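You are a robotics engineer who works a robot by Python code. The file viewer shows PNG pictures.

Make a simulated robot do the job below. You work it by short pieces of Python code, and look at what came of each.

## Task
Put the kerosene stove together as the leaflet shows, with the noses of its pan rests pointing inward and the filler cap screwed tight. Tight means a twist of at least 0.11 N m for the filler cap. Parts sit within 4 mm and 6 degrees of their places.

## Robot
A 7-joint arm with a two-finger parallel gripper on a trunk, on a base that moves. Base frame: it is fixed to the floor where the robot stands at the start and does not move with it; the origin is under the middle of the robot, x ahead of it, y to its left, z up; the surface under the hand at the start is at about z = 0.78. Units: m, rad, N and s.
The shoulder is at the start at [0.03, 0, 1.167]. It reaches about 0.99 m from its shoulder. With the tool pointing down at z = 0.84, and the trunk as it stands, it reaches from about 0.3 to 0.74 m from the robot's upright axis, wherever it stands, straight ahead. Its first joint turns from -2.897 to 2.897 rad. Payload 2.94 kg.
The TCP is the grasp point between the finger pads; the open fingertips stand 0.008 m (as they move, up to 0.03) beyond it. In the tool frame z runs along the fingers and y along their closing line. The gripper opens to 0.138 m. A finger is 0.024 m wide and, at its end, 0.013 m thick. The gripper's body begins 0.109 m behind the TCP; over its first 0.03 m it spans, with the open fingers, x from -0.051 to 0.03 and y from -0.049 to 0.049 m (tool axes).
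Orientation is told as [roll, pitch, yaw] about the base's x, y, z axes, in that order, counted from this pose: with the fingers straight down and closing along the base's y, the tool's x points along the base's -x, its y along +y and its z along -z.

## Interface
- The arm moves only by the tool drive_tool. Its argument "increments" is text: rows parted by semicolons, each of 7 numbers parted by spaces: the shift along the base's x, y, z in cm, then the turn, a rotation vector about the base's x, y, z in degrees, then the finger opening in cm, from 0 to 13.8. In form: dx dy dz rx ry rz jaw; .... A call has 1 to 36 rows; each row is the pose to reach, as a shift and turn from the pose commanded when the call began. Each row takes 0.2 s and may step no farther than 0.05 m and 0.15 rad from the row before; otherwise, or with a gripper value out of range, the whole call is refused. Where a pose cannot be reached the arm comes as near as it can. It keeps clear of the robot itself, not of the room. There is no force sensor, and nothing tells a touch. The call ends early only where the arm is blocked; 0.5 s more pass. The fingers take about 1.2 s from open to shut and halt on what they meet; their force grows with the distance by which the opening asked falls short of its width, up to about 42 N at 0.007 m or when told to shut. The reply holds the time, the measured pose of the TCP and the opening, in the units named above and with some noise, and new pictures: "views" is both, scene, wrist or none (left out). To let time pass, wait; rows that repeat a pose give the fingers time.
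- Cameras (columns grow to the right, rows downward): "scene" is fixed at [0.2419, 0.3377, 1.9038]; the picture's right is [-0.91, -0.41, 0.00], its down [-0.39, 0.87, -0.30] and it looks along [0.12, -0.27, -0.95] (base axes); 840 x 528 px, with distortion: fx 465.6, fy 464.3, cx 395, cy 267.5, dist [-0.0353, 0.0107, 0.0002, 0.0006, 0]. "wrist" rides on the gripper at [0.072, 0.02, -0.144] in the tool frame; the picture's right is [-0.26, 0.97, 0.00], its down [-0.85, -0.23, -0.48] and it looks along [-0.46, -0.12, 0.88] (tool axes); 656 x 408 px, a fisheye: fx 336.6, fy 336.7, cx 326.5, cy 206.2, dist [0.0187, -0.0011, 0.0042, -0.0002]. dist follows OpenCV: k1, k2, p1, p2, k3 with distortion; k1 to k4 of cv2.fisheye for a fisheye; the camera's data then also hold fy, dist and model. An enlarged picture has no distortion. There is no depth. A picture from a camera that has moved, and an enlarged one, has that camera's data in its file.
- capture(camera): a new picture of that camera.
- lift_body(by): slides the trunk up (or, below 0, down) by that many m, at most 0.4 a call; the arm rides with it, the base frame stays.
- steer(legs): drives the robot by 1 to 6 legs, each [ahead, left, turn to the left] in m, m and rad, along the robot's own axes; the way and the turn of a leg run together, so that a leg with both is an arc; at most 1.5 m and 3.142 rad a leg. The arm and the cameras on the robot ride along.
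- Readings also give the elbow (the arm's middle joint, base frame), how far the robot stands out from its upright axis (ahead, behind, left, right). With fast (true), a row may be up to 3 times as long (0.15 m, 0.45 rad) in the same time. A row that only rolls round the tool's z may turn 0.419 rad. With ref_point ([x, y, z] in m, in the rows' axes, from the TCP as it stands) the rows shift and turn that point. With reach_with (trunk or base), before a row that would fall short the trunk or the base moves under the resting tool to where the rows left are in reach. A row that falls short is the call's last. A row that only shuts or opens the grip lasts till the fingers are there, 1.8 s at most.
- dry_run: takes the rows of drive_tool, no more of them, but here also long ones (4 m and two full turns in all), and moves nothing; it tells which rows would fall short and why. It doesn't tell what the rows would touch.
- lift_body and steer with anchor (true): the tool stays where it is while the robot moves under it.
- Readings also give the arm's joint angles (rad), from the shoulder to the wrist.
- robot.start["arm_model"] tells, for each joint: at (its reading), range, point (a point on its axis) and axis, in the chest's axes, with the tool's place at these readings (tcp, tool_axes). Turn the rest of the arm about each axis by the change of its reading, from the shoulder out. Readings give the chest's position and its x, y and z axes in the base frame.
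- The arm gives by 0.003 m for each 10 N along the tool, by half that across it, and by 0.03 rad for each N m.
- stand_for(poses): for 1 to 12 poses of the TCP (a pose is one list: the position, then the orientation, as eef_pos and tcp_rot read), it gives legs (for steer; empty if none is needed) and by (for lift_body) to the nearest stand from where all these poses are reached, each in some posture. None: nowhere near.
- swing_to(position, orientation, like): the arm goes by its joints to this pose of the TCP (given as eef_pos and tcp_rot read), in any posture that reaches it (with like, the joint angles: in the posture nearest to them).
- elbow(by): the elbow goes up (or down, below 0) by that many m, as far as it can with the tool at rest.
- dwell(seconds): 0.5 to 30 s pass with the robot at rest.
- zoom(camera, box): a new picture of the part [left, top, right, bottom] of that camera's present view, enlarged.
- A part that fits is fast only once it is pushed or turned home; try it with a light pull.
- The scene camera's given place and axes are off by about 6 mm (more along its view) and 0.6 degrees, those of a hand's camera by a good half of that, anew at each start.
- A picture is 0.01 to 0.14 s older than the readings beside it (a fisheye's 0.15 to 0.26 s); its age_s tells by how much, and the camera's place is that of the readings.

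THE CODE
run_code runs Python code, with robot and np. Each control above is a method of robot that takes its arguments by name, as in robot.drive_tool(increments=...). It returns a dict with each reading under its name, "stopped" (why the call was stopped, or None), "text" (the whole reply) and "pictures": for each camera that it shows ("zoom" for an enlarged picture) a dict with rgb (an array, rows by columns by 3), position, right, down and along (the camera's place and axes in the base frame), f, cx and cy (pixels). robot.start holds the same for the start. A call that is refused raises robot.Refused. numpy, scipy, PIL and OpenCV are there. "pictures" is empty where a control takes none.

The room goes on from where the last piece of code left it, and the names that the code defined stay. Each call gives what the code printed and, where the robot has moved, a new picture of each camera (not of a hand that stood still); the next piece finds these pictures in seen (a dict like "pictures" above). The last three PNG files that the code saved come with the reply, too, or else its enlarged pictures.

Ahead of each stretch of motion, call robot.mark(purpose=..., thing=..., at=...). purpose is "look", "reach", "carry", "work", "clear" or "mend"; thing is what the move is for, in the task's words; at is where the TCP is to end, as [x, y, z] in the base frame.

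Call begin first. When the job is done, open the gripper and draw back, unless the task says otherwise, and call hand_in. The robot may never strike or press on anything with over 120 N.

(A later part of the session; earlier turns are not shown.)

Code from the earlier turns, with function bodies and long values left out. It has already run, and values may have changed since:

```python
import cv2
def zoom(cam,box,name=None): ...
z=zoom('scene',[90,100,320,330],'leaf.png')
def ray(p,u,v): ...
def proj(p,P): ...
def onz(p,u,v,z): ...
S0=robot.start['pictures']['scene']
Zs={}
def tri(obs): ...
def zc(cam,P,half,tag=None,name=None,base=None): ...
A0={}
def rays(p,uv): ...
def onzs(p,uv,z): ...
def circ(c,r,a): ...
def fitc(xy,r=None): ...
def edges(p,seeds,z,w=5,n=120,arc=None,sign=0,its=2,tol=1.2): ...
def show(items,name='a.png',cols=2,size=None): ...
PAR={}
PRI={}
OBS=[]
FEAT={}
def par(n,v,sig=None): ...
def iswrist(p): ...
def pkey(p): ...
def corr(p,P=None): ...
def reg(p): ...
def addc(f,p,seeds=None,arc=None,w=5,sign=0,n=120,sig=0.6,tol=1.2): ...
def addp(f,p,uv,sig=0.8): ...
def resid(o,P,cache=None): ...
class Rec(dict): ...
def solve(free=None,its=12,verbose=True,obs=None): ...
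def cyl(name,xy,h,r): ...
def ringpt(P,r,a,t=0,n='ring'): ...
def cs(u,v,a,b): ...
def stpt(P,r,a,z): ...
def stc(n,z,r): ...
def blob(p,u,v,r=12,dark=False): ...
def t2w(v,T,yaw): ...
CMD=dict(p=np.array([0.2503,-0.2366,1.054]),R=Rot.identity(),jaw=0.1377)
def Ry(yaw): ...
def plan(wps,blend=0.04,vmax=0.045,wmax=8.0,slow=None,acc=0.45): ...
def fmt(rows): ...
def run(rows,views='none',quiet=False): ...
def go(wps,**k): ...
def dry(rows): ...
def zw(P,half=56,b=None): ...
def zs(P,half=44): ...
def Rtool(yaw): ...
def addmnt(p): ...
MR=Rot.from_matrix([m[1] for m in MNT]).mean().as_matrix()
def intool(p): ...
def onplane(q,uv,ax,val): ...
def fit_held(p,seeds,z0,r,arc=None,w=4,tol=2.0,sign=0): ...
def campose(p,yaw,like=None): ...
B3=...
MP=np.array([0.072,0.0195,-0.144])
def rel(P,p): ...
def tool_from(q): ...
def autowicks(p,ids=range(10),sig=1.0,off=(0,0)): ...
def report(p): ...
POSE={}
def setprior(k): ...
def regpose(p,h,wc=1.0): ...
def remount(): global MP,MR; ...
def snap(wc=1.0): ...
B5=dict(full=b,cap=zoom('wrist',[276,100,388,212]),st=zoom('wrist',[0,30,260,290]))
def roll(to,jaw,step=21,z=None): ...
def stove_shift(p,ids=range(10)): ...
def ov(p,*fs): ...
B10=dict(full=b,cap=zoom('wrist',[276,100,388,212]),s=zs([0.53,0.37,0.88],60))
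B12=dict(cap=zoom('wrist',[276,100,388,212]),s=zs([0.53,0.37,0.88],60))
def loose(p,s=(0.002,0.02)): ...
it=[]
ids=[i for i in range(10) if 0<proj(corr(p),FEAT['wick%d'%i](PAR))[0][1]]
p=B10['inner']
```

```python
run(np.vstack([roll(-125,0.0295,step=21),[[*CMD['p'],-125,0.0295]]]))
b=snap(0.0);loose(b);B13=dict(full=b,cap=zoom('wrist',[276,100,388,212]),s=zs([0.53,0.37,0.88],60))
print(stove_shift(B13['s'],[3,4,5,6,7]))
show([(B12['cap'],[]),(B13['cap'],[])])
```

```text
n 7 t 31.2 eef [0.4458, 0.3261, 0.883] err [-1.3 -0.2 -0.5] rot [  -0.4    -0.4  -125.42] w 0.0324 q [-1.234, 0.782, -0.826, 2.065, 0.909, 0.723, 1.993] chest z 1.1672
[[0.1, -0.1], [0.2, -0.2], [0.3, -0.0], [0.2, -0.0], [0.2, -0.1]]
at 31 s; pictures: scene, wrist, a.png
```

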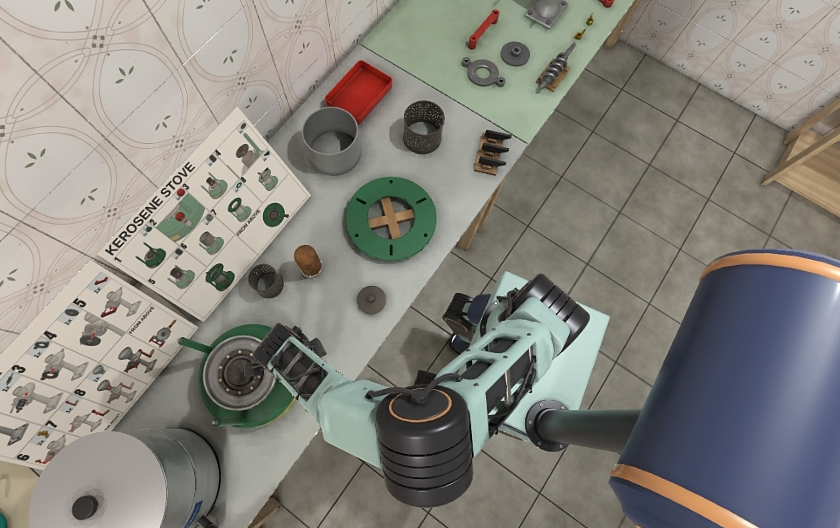

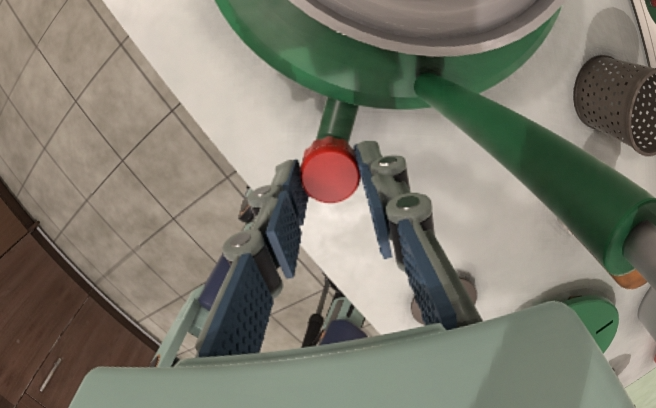

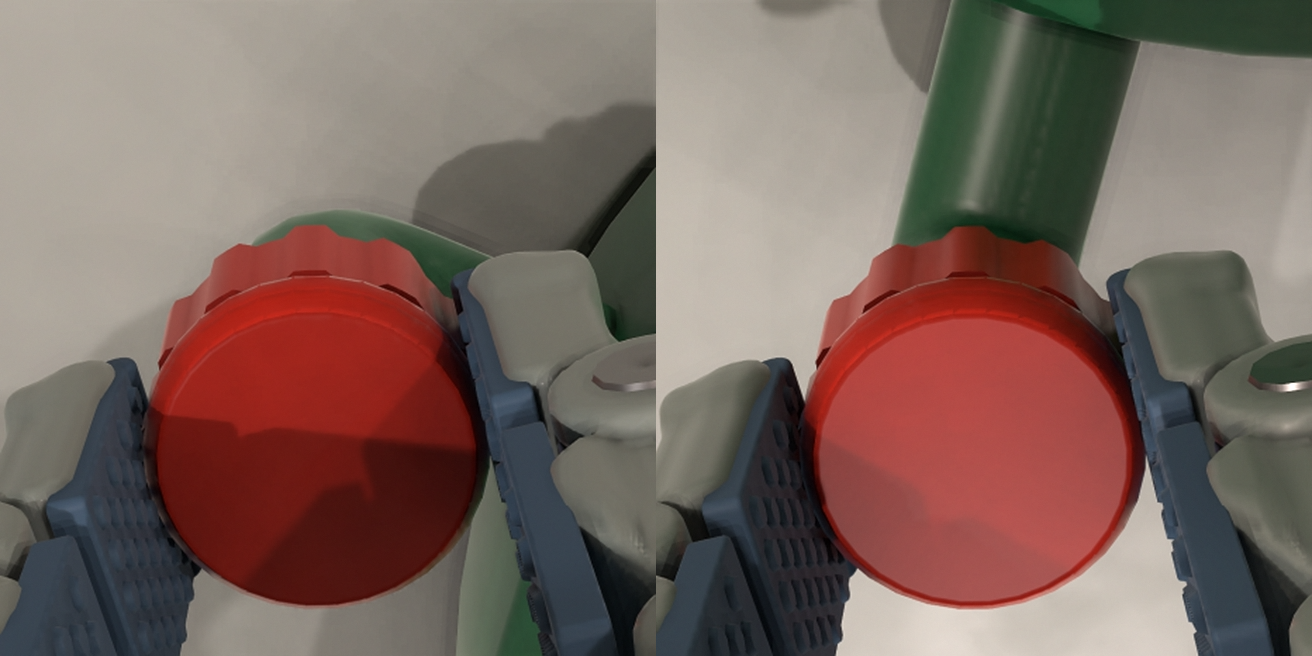

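```python
N=np.array([0.4468,0.3262]);zc_=0.8820
robot.mark(purpose='work',thing='filler cap',at=[N[0],N[1],zc_])
def regrip(to,z):
    y0=CMD['yaw'];rb=roll(to-7,0.046,step=22);rb[:,3]+=7;rb[:,:3]=[N[0],N[1],z]
    return np.vstack([[[*CMD['p'],y0,0.046]],[[N[0],N[1],z,y0+7,0.046]],rb,[[N[0],N[1],z,to,0.0295]]])
rows=regrip(145,zc_);print(np.diff(rows[:,3]).round())
run(rows)
b=snap(0.0);loose(b);B14=dict(cap=zoom('wrist',[276,100,388,212]))
run(np.vstack([roll(10,0.0295,step=20),[[*CMD['p'],10,0.0295]]]))
b=snap(0.0);loose(b);B15=dict(full=b,cap=zoom('wrist',[276,100,388,212]),s=zs([0.53,0.37,0.88],60))
print(stove_shift(B15['s'],[3,4,5,6,7]))
show([(B14['cap'],[]),(B15['cap'],[])])
```

```text
[ 7. 11. 22. 22. 22. 22. 22. 22. 22. 22. 22. 22. 22. 11.  0.]
n 16 t 35.6 eef [0.4474, 0.3251, 0.8832] err [ 0.6 -1.1  1.2] rot [  0.06  -0.23 144.96] w 0.0325 q [-0.309, 0.609, 0.295, 2.065, -0.335, 0.517, -1.682] chest z 1.1674
n 9 t 37.6 eef [0.4482, 0.3271, 0.8826] err [1.4 0.9 0.6] rot [ 0.06  0.17 10.31] w 0.0327 q [-0.803, 0.607, -0.286, 2.065, 0.337, 0.515, 0.091] chest z 1.1671
[[0.1, -0.1], [0.2, -0.2], [0.2, -0.1], [0.2, -0.0], [0.2, -0.1]]
at 38 s; pictures: scene, wrist, a.png
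```

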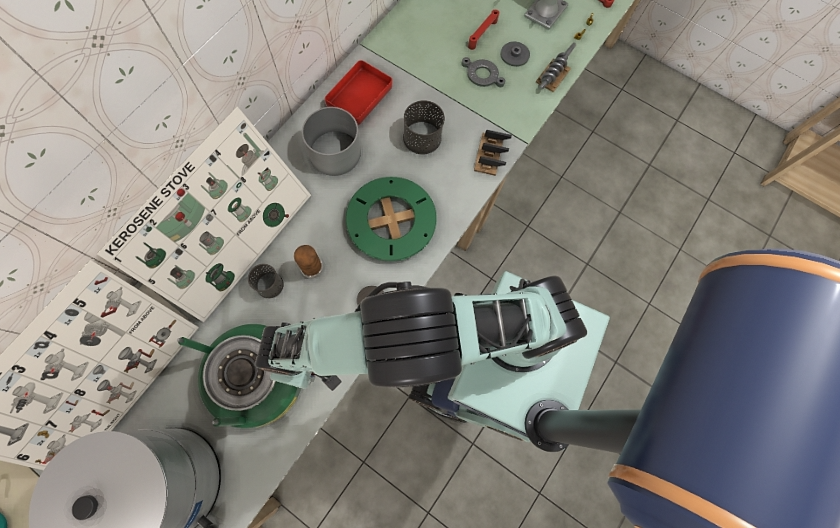

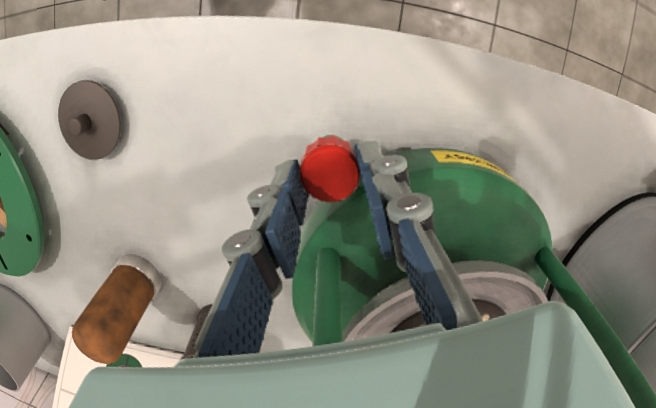

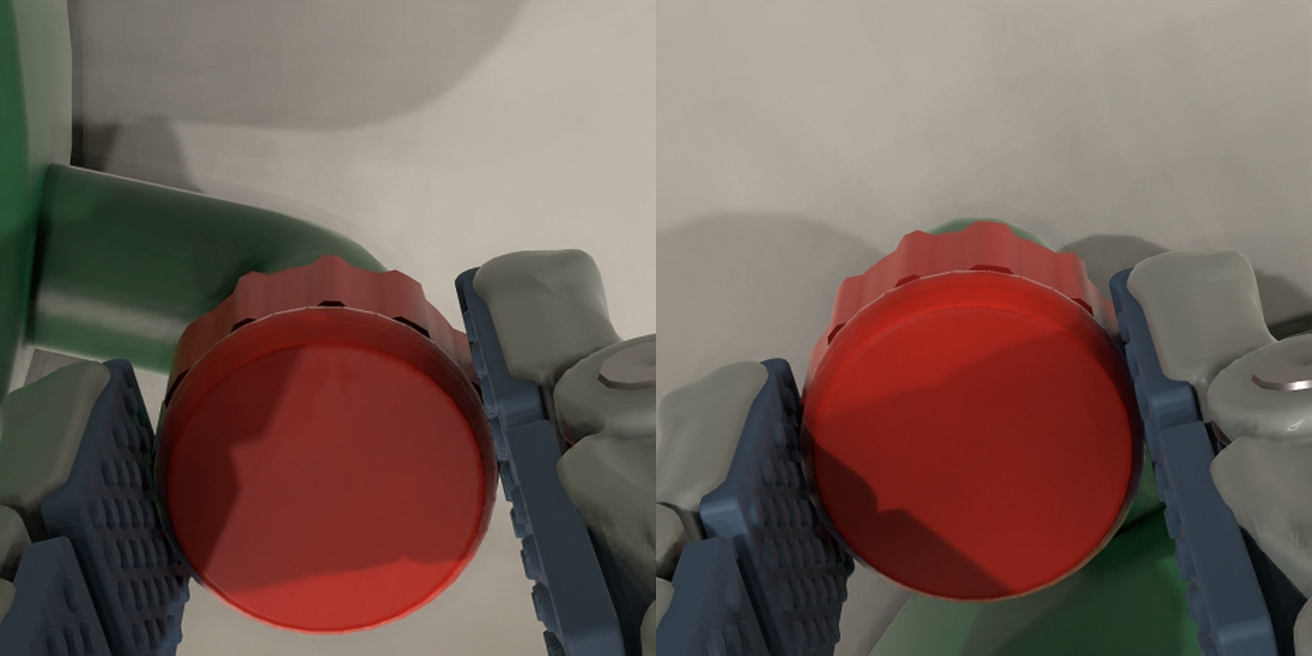

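```python
P_=CMD['p']
run([[*P_,10,0.0263],[*P_,5,0.0263],[*P_,-1,0.0263],[*P_,-4,0.0263],[*P_,-4,0.0263],[*P_,-4,0.0263]])
b=snap(0.0);loose(b);B16=dict(full=b,cap=zoom('wrist',[276,100,388,212]),s=zs([0.53,0.37,0.88],60),lid=zw(PAR['lid'].tolist()+[0.785],56,b=b))
print(stove_shift(B16['s'],[3,4,5,6,7]))
show([(B15['cap'],[]),(B16['cap'],[]),ov(B16['s'],'tip1','tip2','tray_o')])
```

```text
n 6 t 39.2 eef [0.4481, 0.3267, 0.883] err [1.3 0.5 1. ] rot [ 0.    0.17 -3.5 ] w 0.033 q [-0.871, 0.621, -0.368, 2.063, 0.429, 0.534, 0.253] chest z 1.1664
[[0.1, -0.1], [0.2, -0.2], [0.2, -0.1], [0.2, -0.0], [0.2, -0.1]]
at 39 s; pictures: scene, wrist, a.png
```

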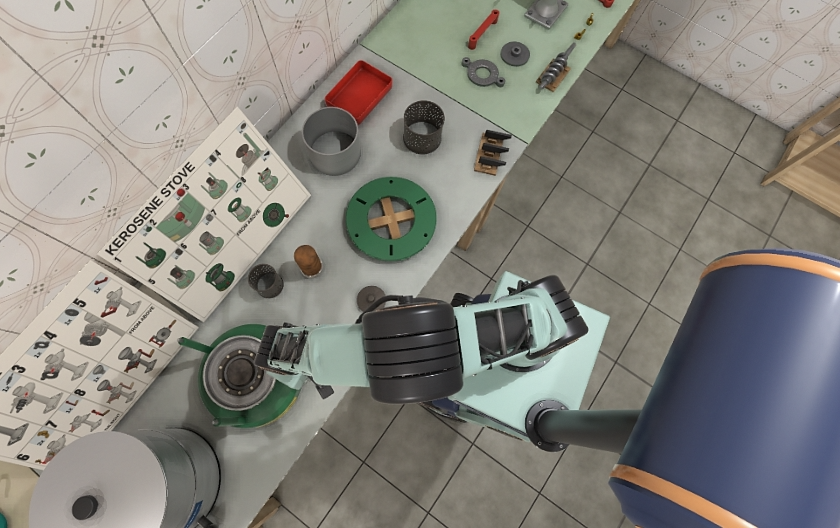

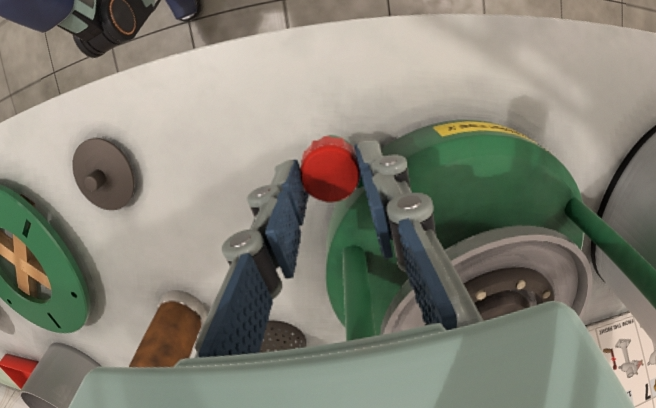

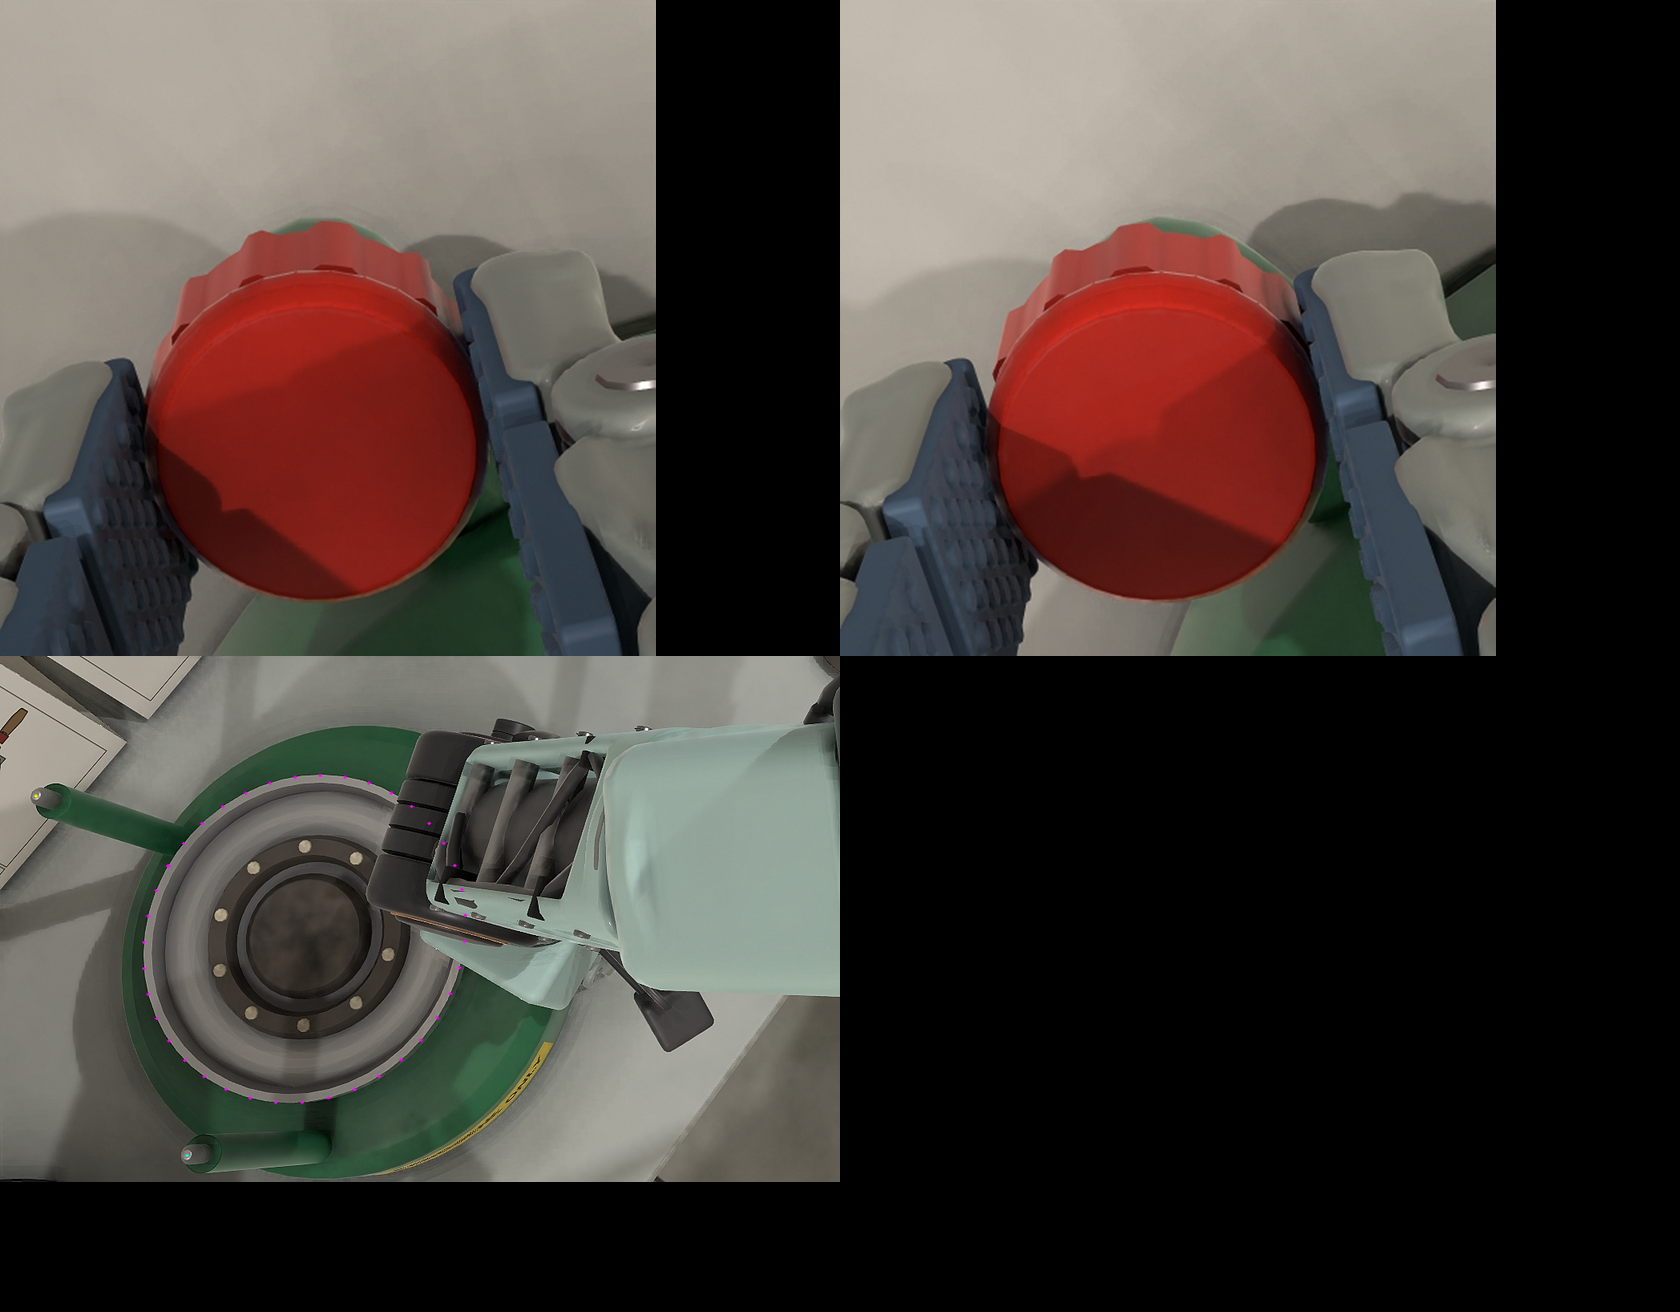

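```python
qs=corr(S0);ql=corr(z)
print('leaflet bottom',onzs(ql,[(420,506),(664,221)],0.778))
# top corners: the board is a rectangle -> find z with top edge parallel and the sides square
Bt=onzs(ql,[(420,506),(664,221)],0.778)
for zz in (0.85,0.9,0.95,1.0):
    Tp=onzs(ql,[(175,354),(497,18)],zz);print(zz,Tp,np.linalg.norm(Tp[1]-Tp[0]),np.linalg.norm(Bt[1]-Bt[0]))
q=corr(Zs['small']);print('cork',onzs(q,[(381,200)],0.778),[onzs(q,[(350,141)],zz) for zz in (0.84,0.86,0.88)])
def ovc(p,L,n=60):
    q=corr(p);a=np.linspace(0,6.28,n)
    return (p,[proj(q,circ([*PAR['st'][:2],zz],rr,a)) for rr,zz in L])
L=[(0.0255,0.886),(0.031,0.888),(0.038,0.890),(0.049,0.890),(0.072,0.880)]
def big(p,k=2):
    q=dict(p);q['rgb']=cv2.resize(p['rgb'],None,fx=k,fy=k,interpolation=cv2.INTER_CUBIC);q['f']=p['f']*k;q['cx']=(p['cx']+.5)*k-.5;q['cy']=(p['cy']+.5)*k-.5;return q
show([ovc(big(B3['st']),L,40)],'a.png');show([ovc(big(B12['st']),L,40)],'b.png');show([ovc(big(A0['stove']),L,40)],'c.png')
```

```text
leaflet bottom [[ 0.7564  0.343   0.778 ]
 [ 0.6779 -0.0697  0.778 ]]
0.85 [[ 1.0464  0.3139  0.85  ]
 [ 0.9533 -0.1926  0.85  ]] 0.515047191045732 0.4200924082426854
0.9 [[ 1.0081  0.3148  0.9   ]
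 [ 0.9194 -0.1676  0.9   ]] 0.49048999065589466 0.4200924082426854
0.95 [[ 0.9697  0.3156  0.95  ]
 [ 0.8855 -0.1427  0.95  ]] 0.4659327902660573 0.4200924082426854
1.0 [[ 0.9314  0.3164  1.    ]
 [ 0.8516 -0.1177  1.    ]] 0.4413755898762199 0.4200924082426854
cork [[0.5814 0.1063 0.778 ]] [array([[0.5906, 0.0986, 0.84  ]]), array([[0.584, 0.103, 0.86 ]]), array([[0.5775, 0.1074, 0.88  ]])]
at 39 s; pictures: a.png, b.png, c.png
```

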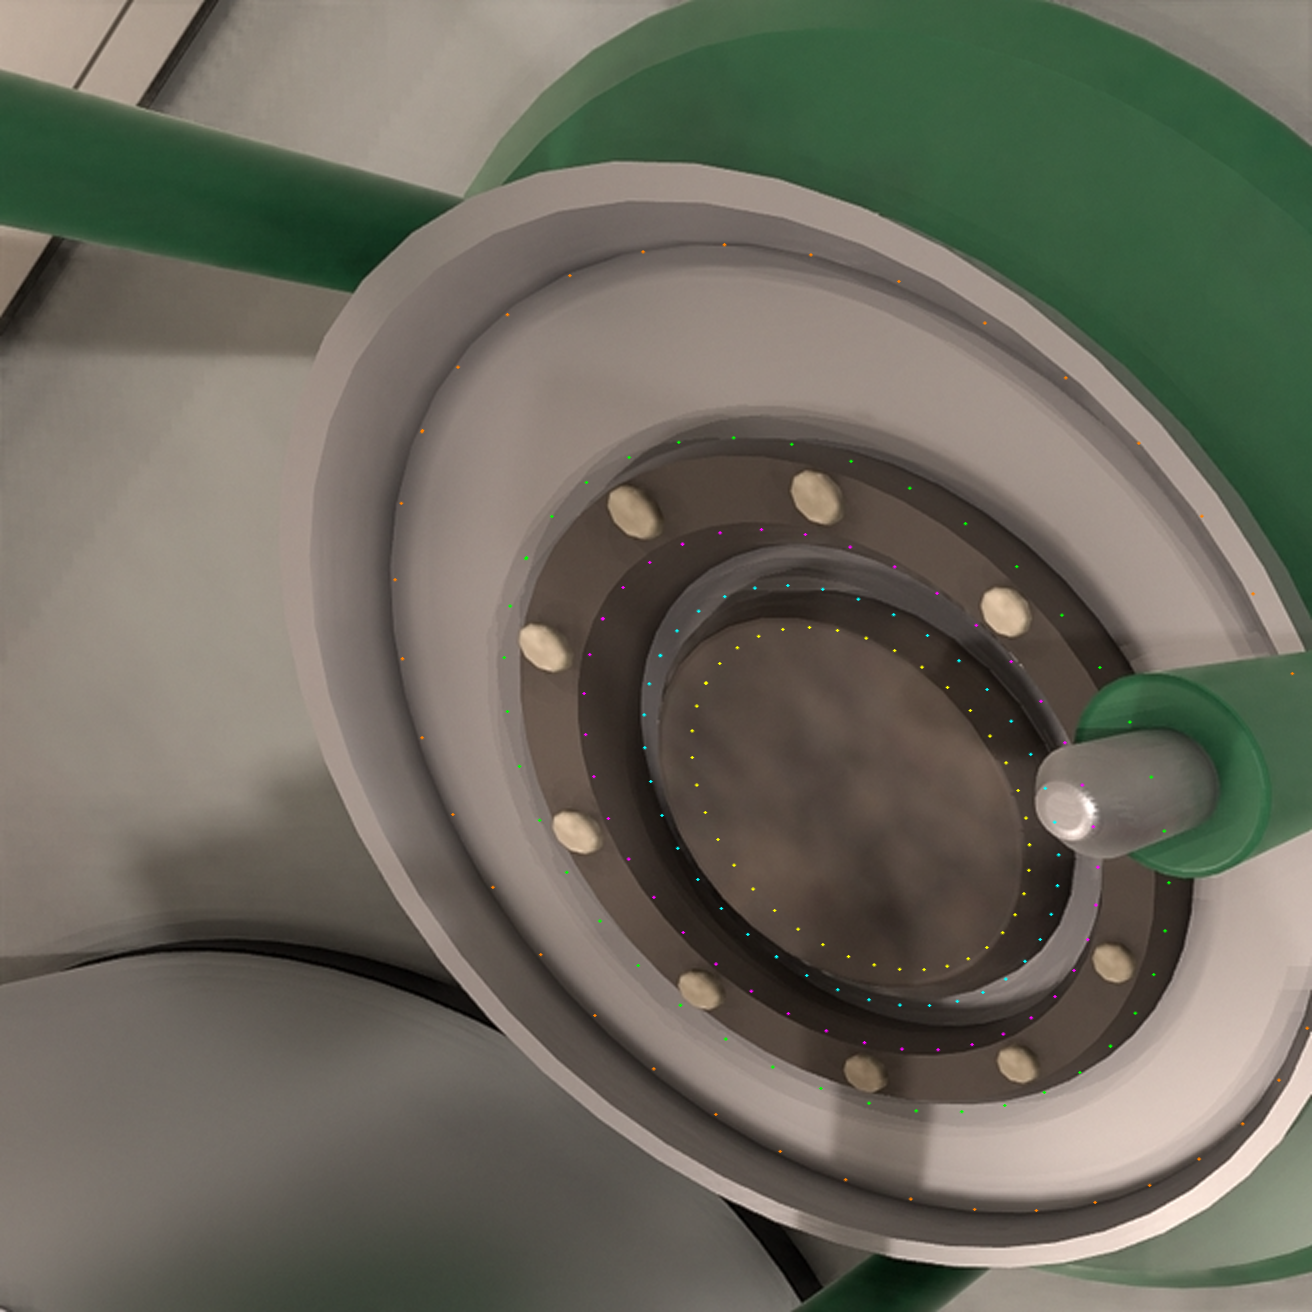

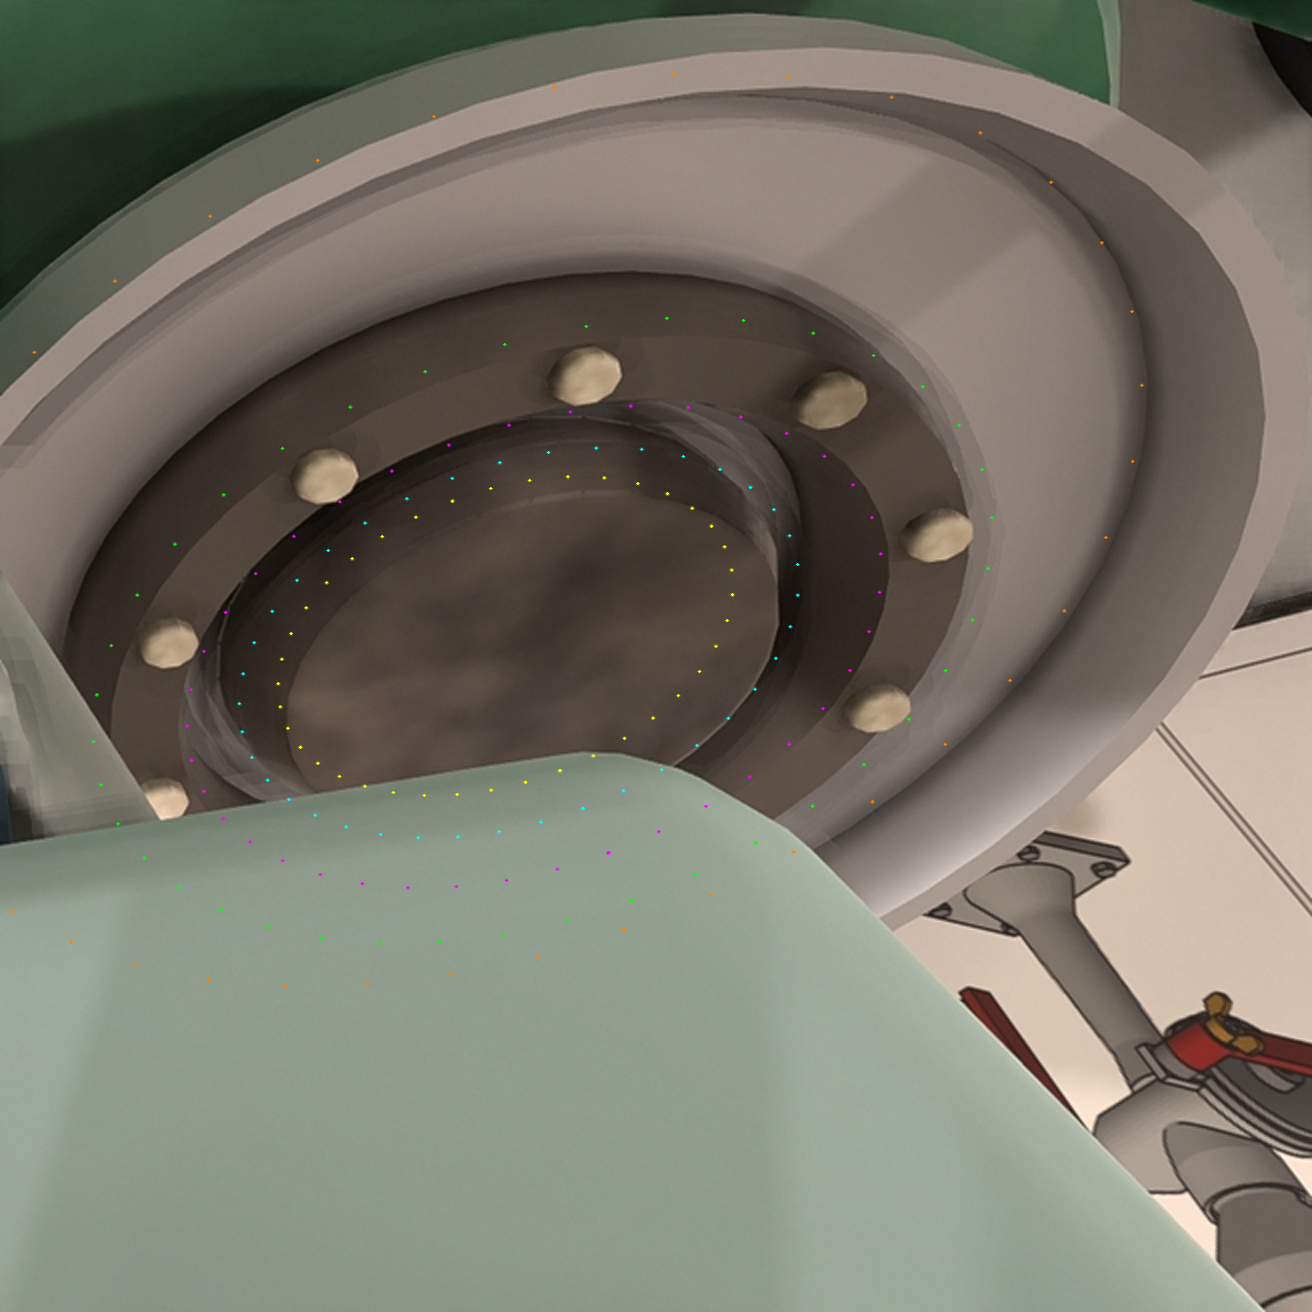

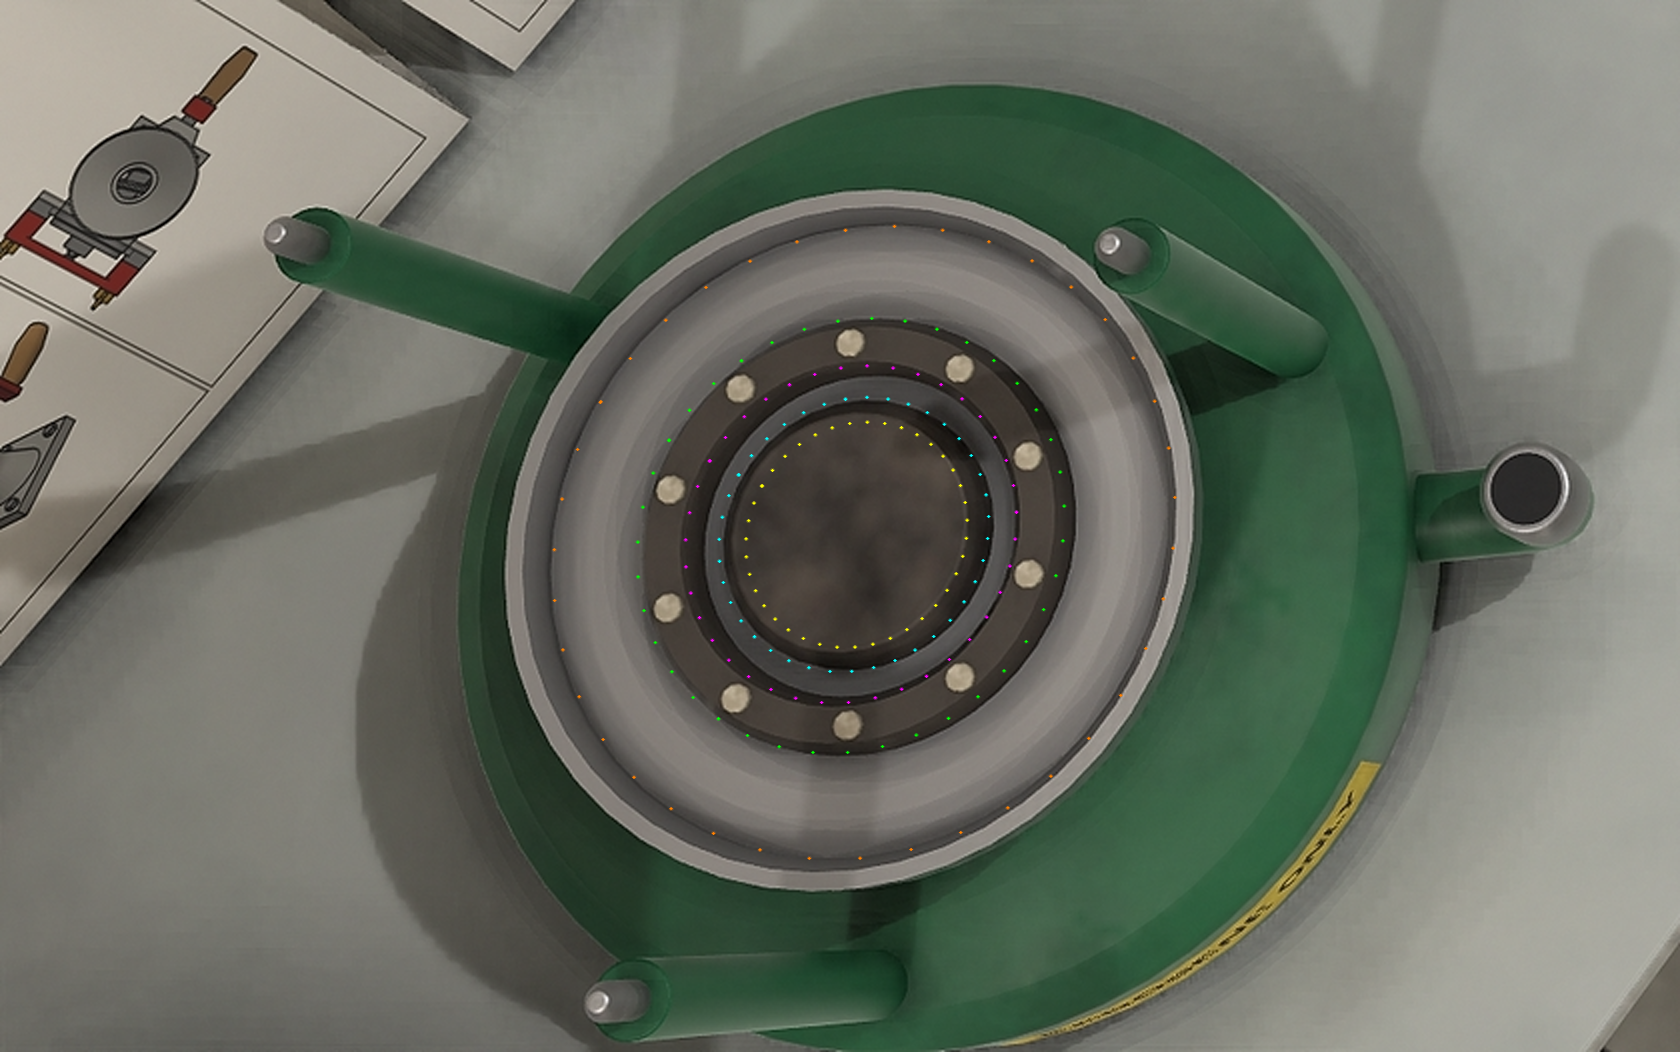

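```python
P_=CMD['p'].copy()
robot.mark(purpose='clear',thing='filler cap',at=[P_[0],P_[1],0.915])
run([[*P_,-4,0.048],[P_[0],P_[1],0.895,-4,0.048],[P_[0],P_[1],0.915,-4,0.048]])
c=PAR['inner']
robot.mark(purpose='reach',thing='inner perforated sleeve',at=[c[0],c[1],0.858])
rows=plan([(0.455,0.215,0.95,-6,0.06),(c[0],c[1],0.94,-10,0.092),(c[0],c[1],0.858,-10,0.092)],blend=[0.06,0.04],slow=(0.02,0.02))
rows=np.vstack([rows,[c[0],c[1],0.858,-10,0.064]])
dry(rows);run(rows)
b=snap();C1=dict(full=b,top=zw([c[0],c[1],0.84],100,b=b),s=zs([c[0],c[1],0.84]))
show([ov(C1['top'],'inner_top','inner_bot'),(C1['s'],[])])
```

```text
n 3 t 41.2 eef [0.4497, 0.3279, 0.914] err [ 2.9  1.7 -1. ] rot [ 0.    0.11 -4.13] w 0.048 q [-0.906, 0.553, -0.414, 2.058, 0.382, 0.607, 0.3] chest z 1.1664
every row is in reach
n 12 t 44.5 eef [0.6547, 0.1934, 0.8586] err [0.2 1.3 0.6] rot [ 0.    0.17 -9.85] w 0.0681 q [-0.415, 0.956, -0.389, 1.461, 0.442, 0.815, 0.042] chest z 1.1665
at 45 s; pictures: scene, wrist, a.png
```

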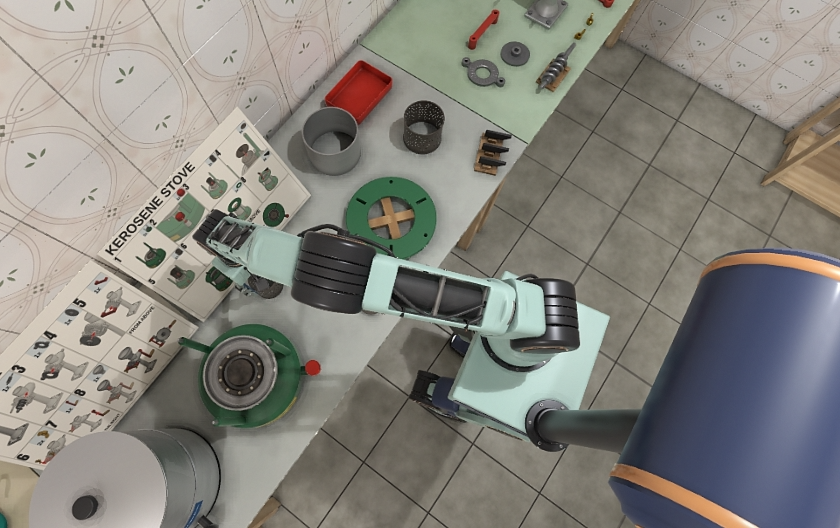

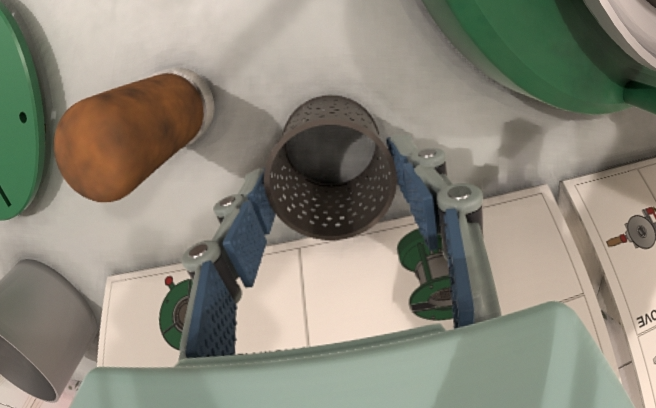

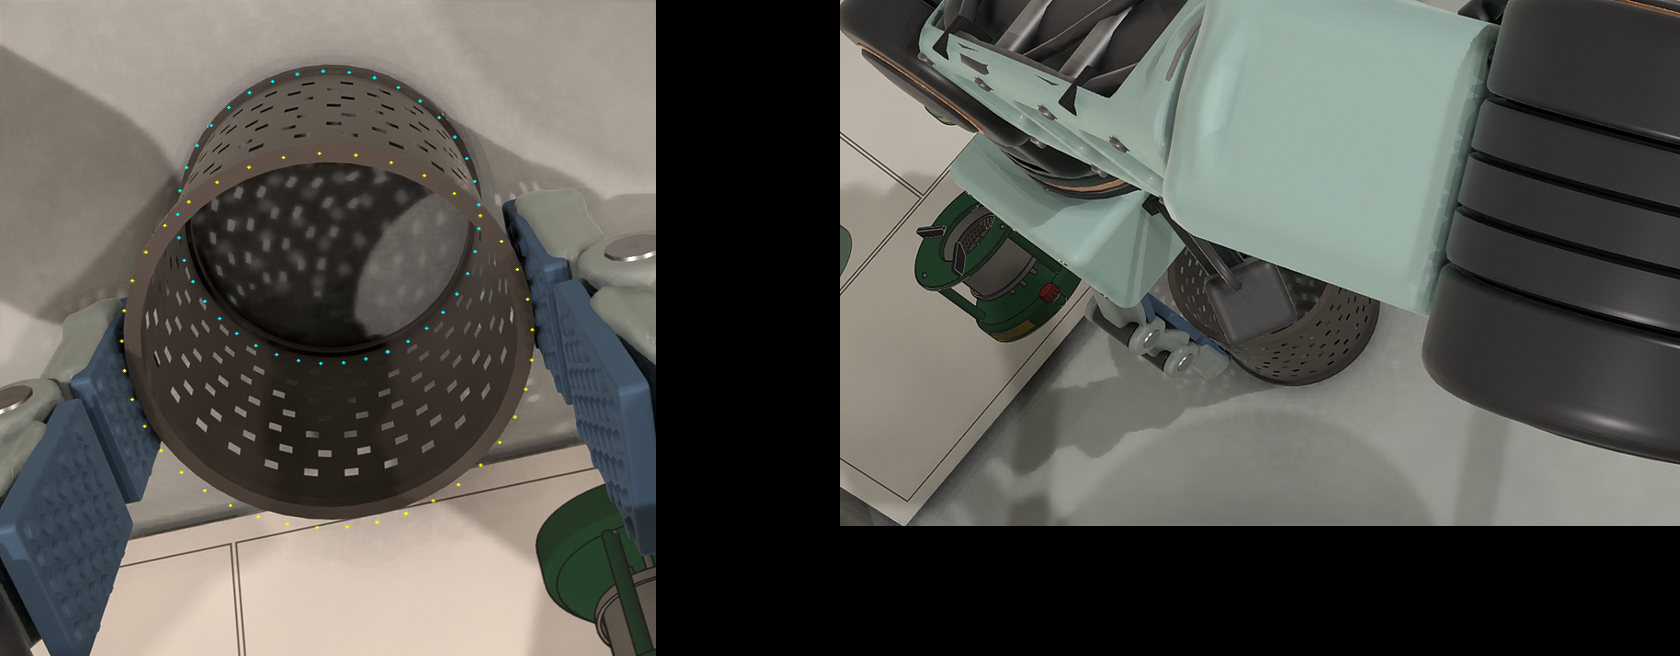

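```python
S=PAR['st'][:2].copy();c=CMD['p'].copy()
robot.mark(purpose='carry',thing='inner perforated sleeve',at=[S[0],S[1],0.96])
rows=plan([(c[0],c[1],1.0,-10,0.064),(S[0],S[1],1.0,0,0.064),(S[0],S[1],0.982,0,0.064)],blend=[0.08,0.015],slow=(0.008,0.006))
print(rows[:,:3]);run(rows)
b=snap();C2=dict(full=b,top=zw([S[0],S[1],0.94],110,b=b),bot=zw([S[0]-0.02,S[1],0.89],75,b=b),s=zs([S[0],S[1],0.9],56))
show([ov(C2['top'],'tray_o',*['wick%d'%i for i in range(10)]),ov(C2['bot'],*['wick%d'%i for i in range(10)]),(C2['s'],[])])
```

```text
[[0.6545 0.1921 0.8686]
 [0.6545 0.1921 0.8991]
 [0.6538 0.1941 0.9432]
 [0.6467 0.2131 0.982 ]
 [0.6325 0.251  0.9989]
 [0.6168 0.2928 1.    ]
 [0.6012 0.3346 1.    ]
 [0.5861 0.3749 1.    ]
 [0.5772 0.3986 0.9954]
 [0.5762 0.4013 0.9872]
 [0.5762 0.4014 0.982 ]]
n 11 t 47.3 eef [0.5777, 0.4021, 0.9828] err [1.5 0.7 0.8] rot [ 0.11 -0.06 -0.06] w 0.0681 q [-0.82, 0.747, -0.415, 1.442, 0.33, 1.021, 0.333] chest z 1.1663
at 47 s; pictures: scene, wrist, a.png
```

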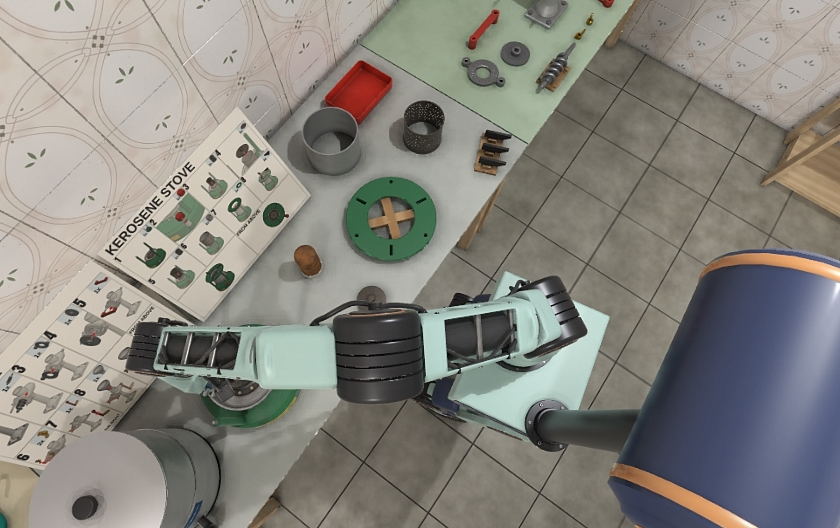

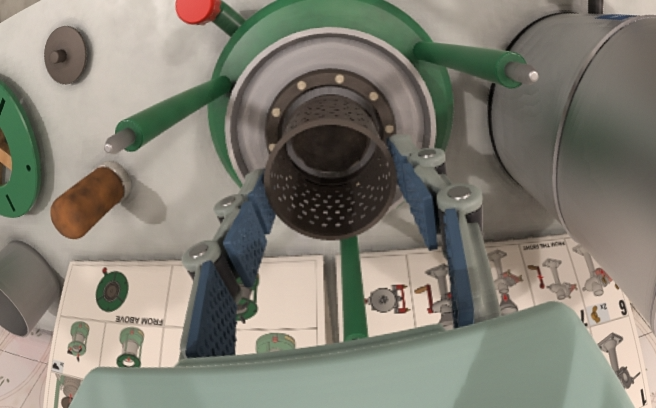

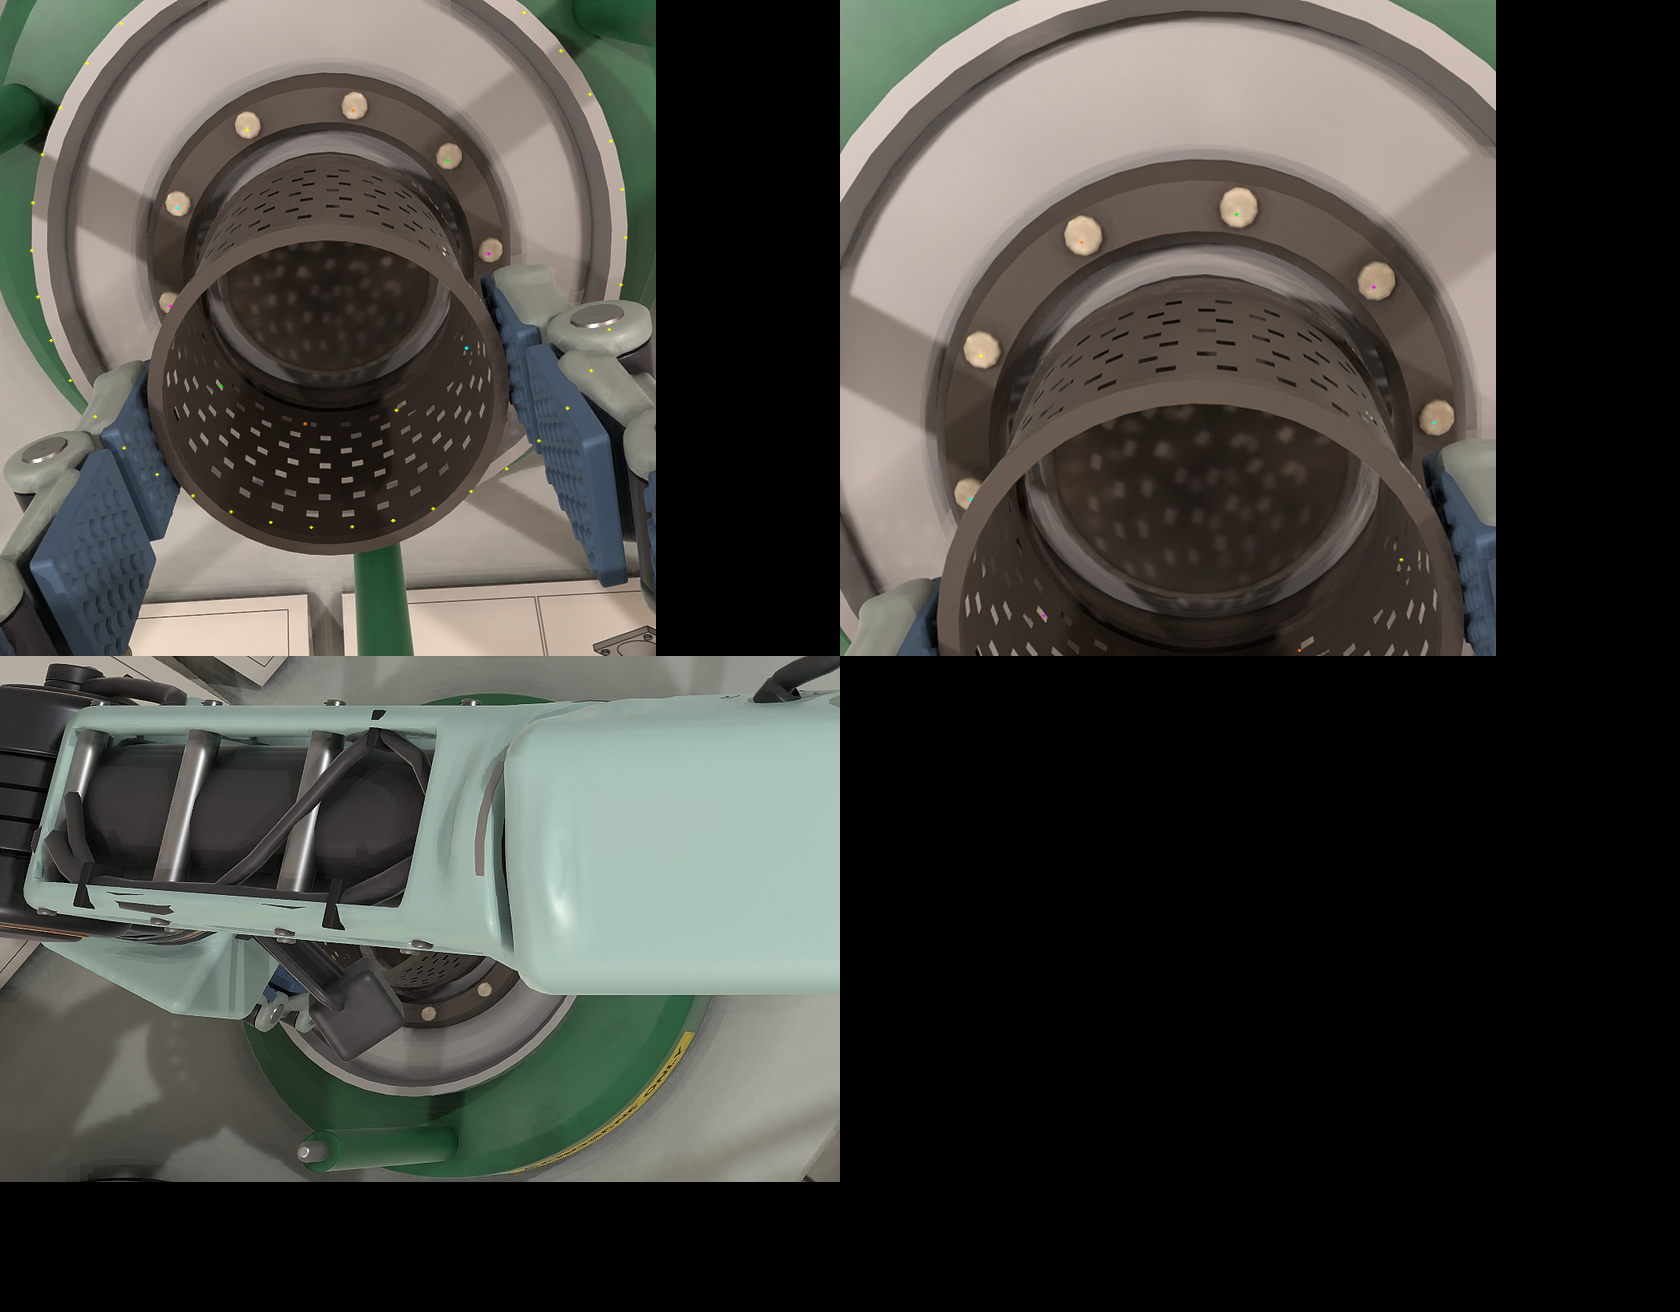

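```python
def autotip(p,i,uv,sig=1.5): return addp('tip%d'%i,p,uv,sig)
p=C2['bot'];it=[]
ids=[i for i in range(10) if proj(corr(p),FEAT['wick%d'%i](PAR))[0][1]<440];it.append((p,[autowicks(p,ids,off=(2,-6))]))
C2['t0']=zw(FEAT['tip0'](PAR),56,b=b);C2['t2']=zw(FEAT['tip2'](PAR),56,b=b);C2['lid']=zw(FEAT['lid_top'](PAR)[:3],56,b=b)
it+=[ov(C2['t0'],'tip0','sho0'),ov(C2['t2'],'tip2','sho2'),ov(C2['lid'],'lid_top','knob_top')]
show(it)
E1,h1=fit_held(C2['top'],[(148,385),(328,224),(508,385),(330,554)],0.0105,0.0343,w=4)
E2,h2=fit_held(C2['bot'],[(215,360),(280,296),(365,275),(450,296),(510,350)],0.080,0.0343,arc=True,w=3)
show([(C2['top'],[E1]),(C2['bot'],[E2])],'b.png')
```

```text
held: at z0 [0.0009 0.0001 0.0342] with r [0.0007 0.0001 0.011 ] sd 0.10
held: at z0 [0.0042 0.0013 0.0309] with r [-0.0032 -0.0007  0.1055] sd 0.14
at 47 s; pictures: a.png, b.png
```

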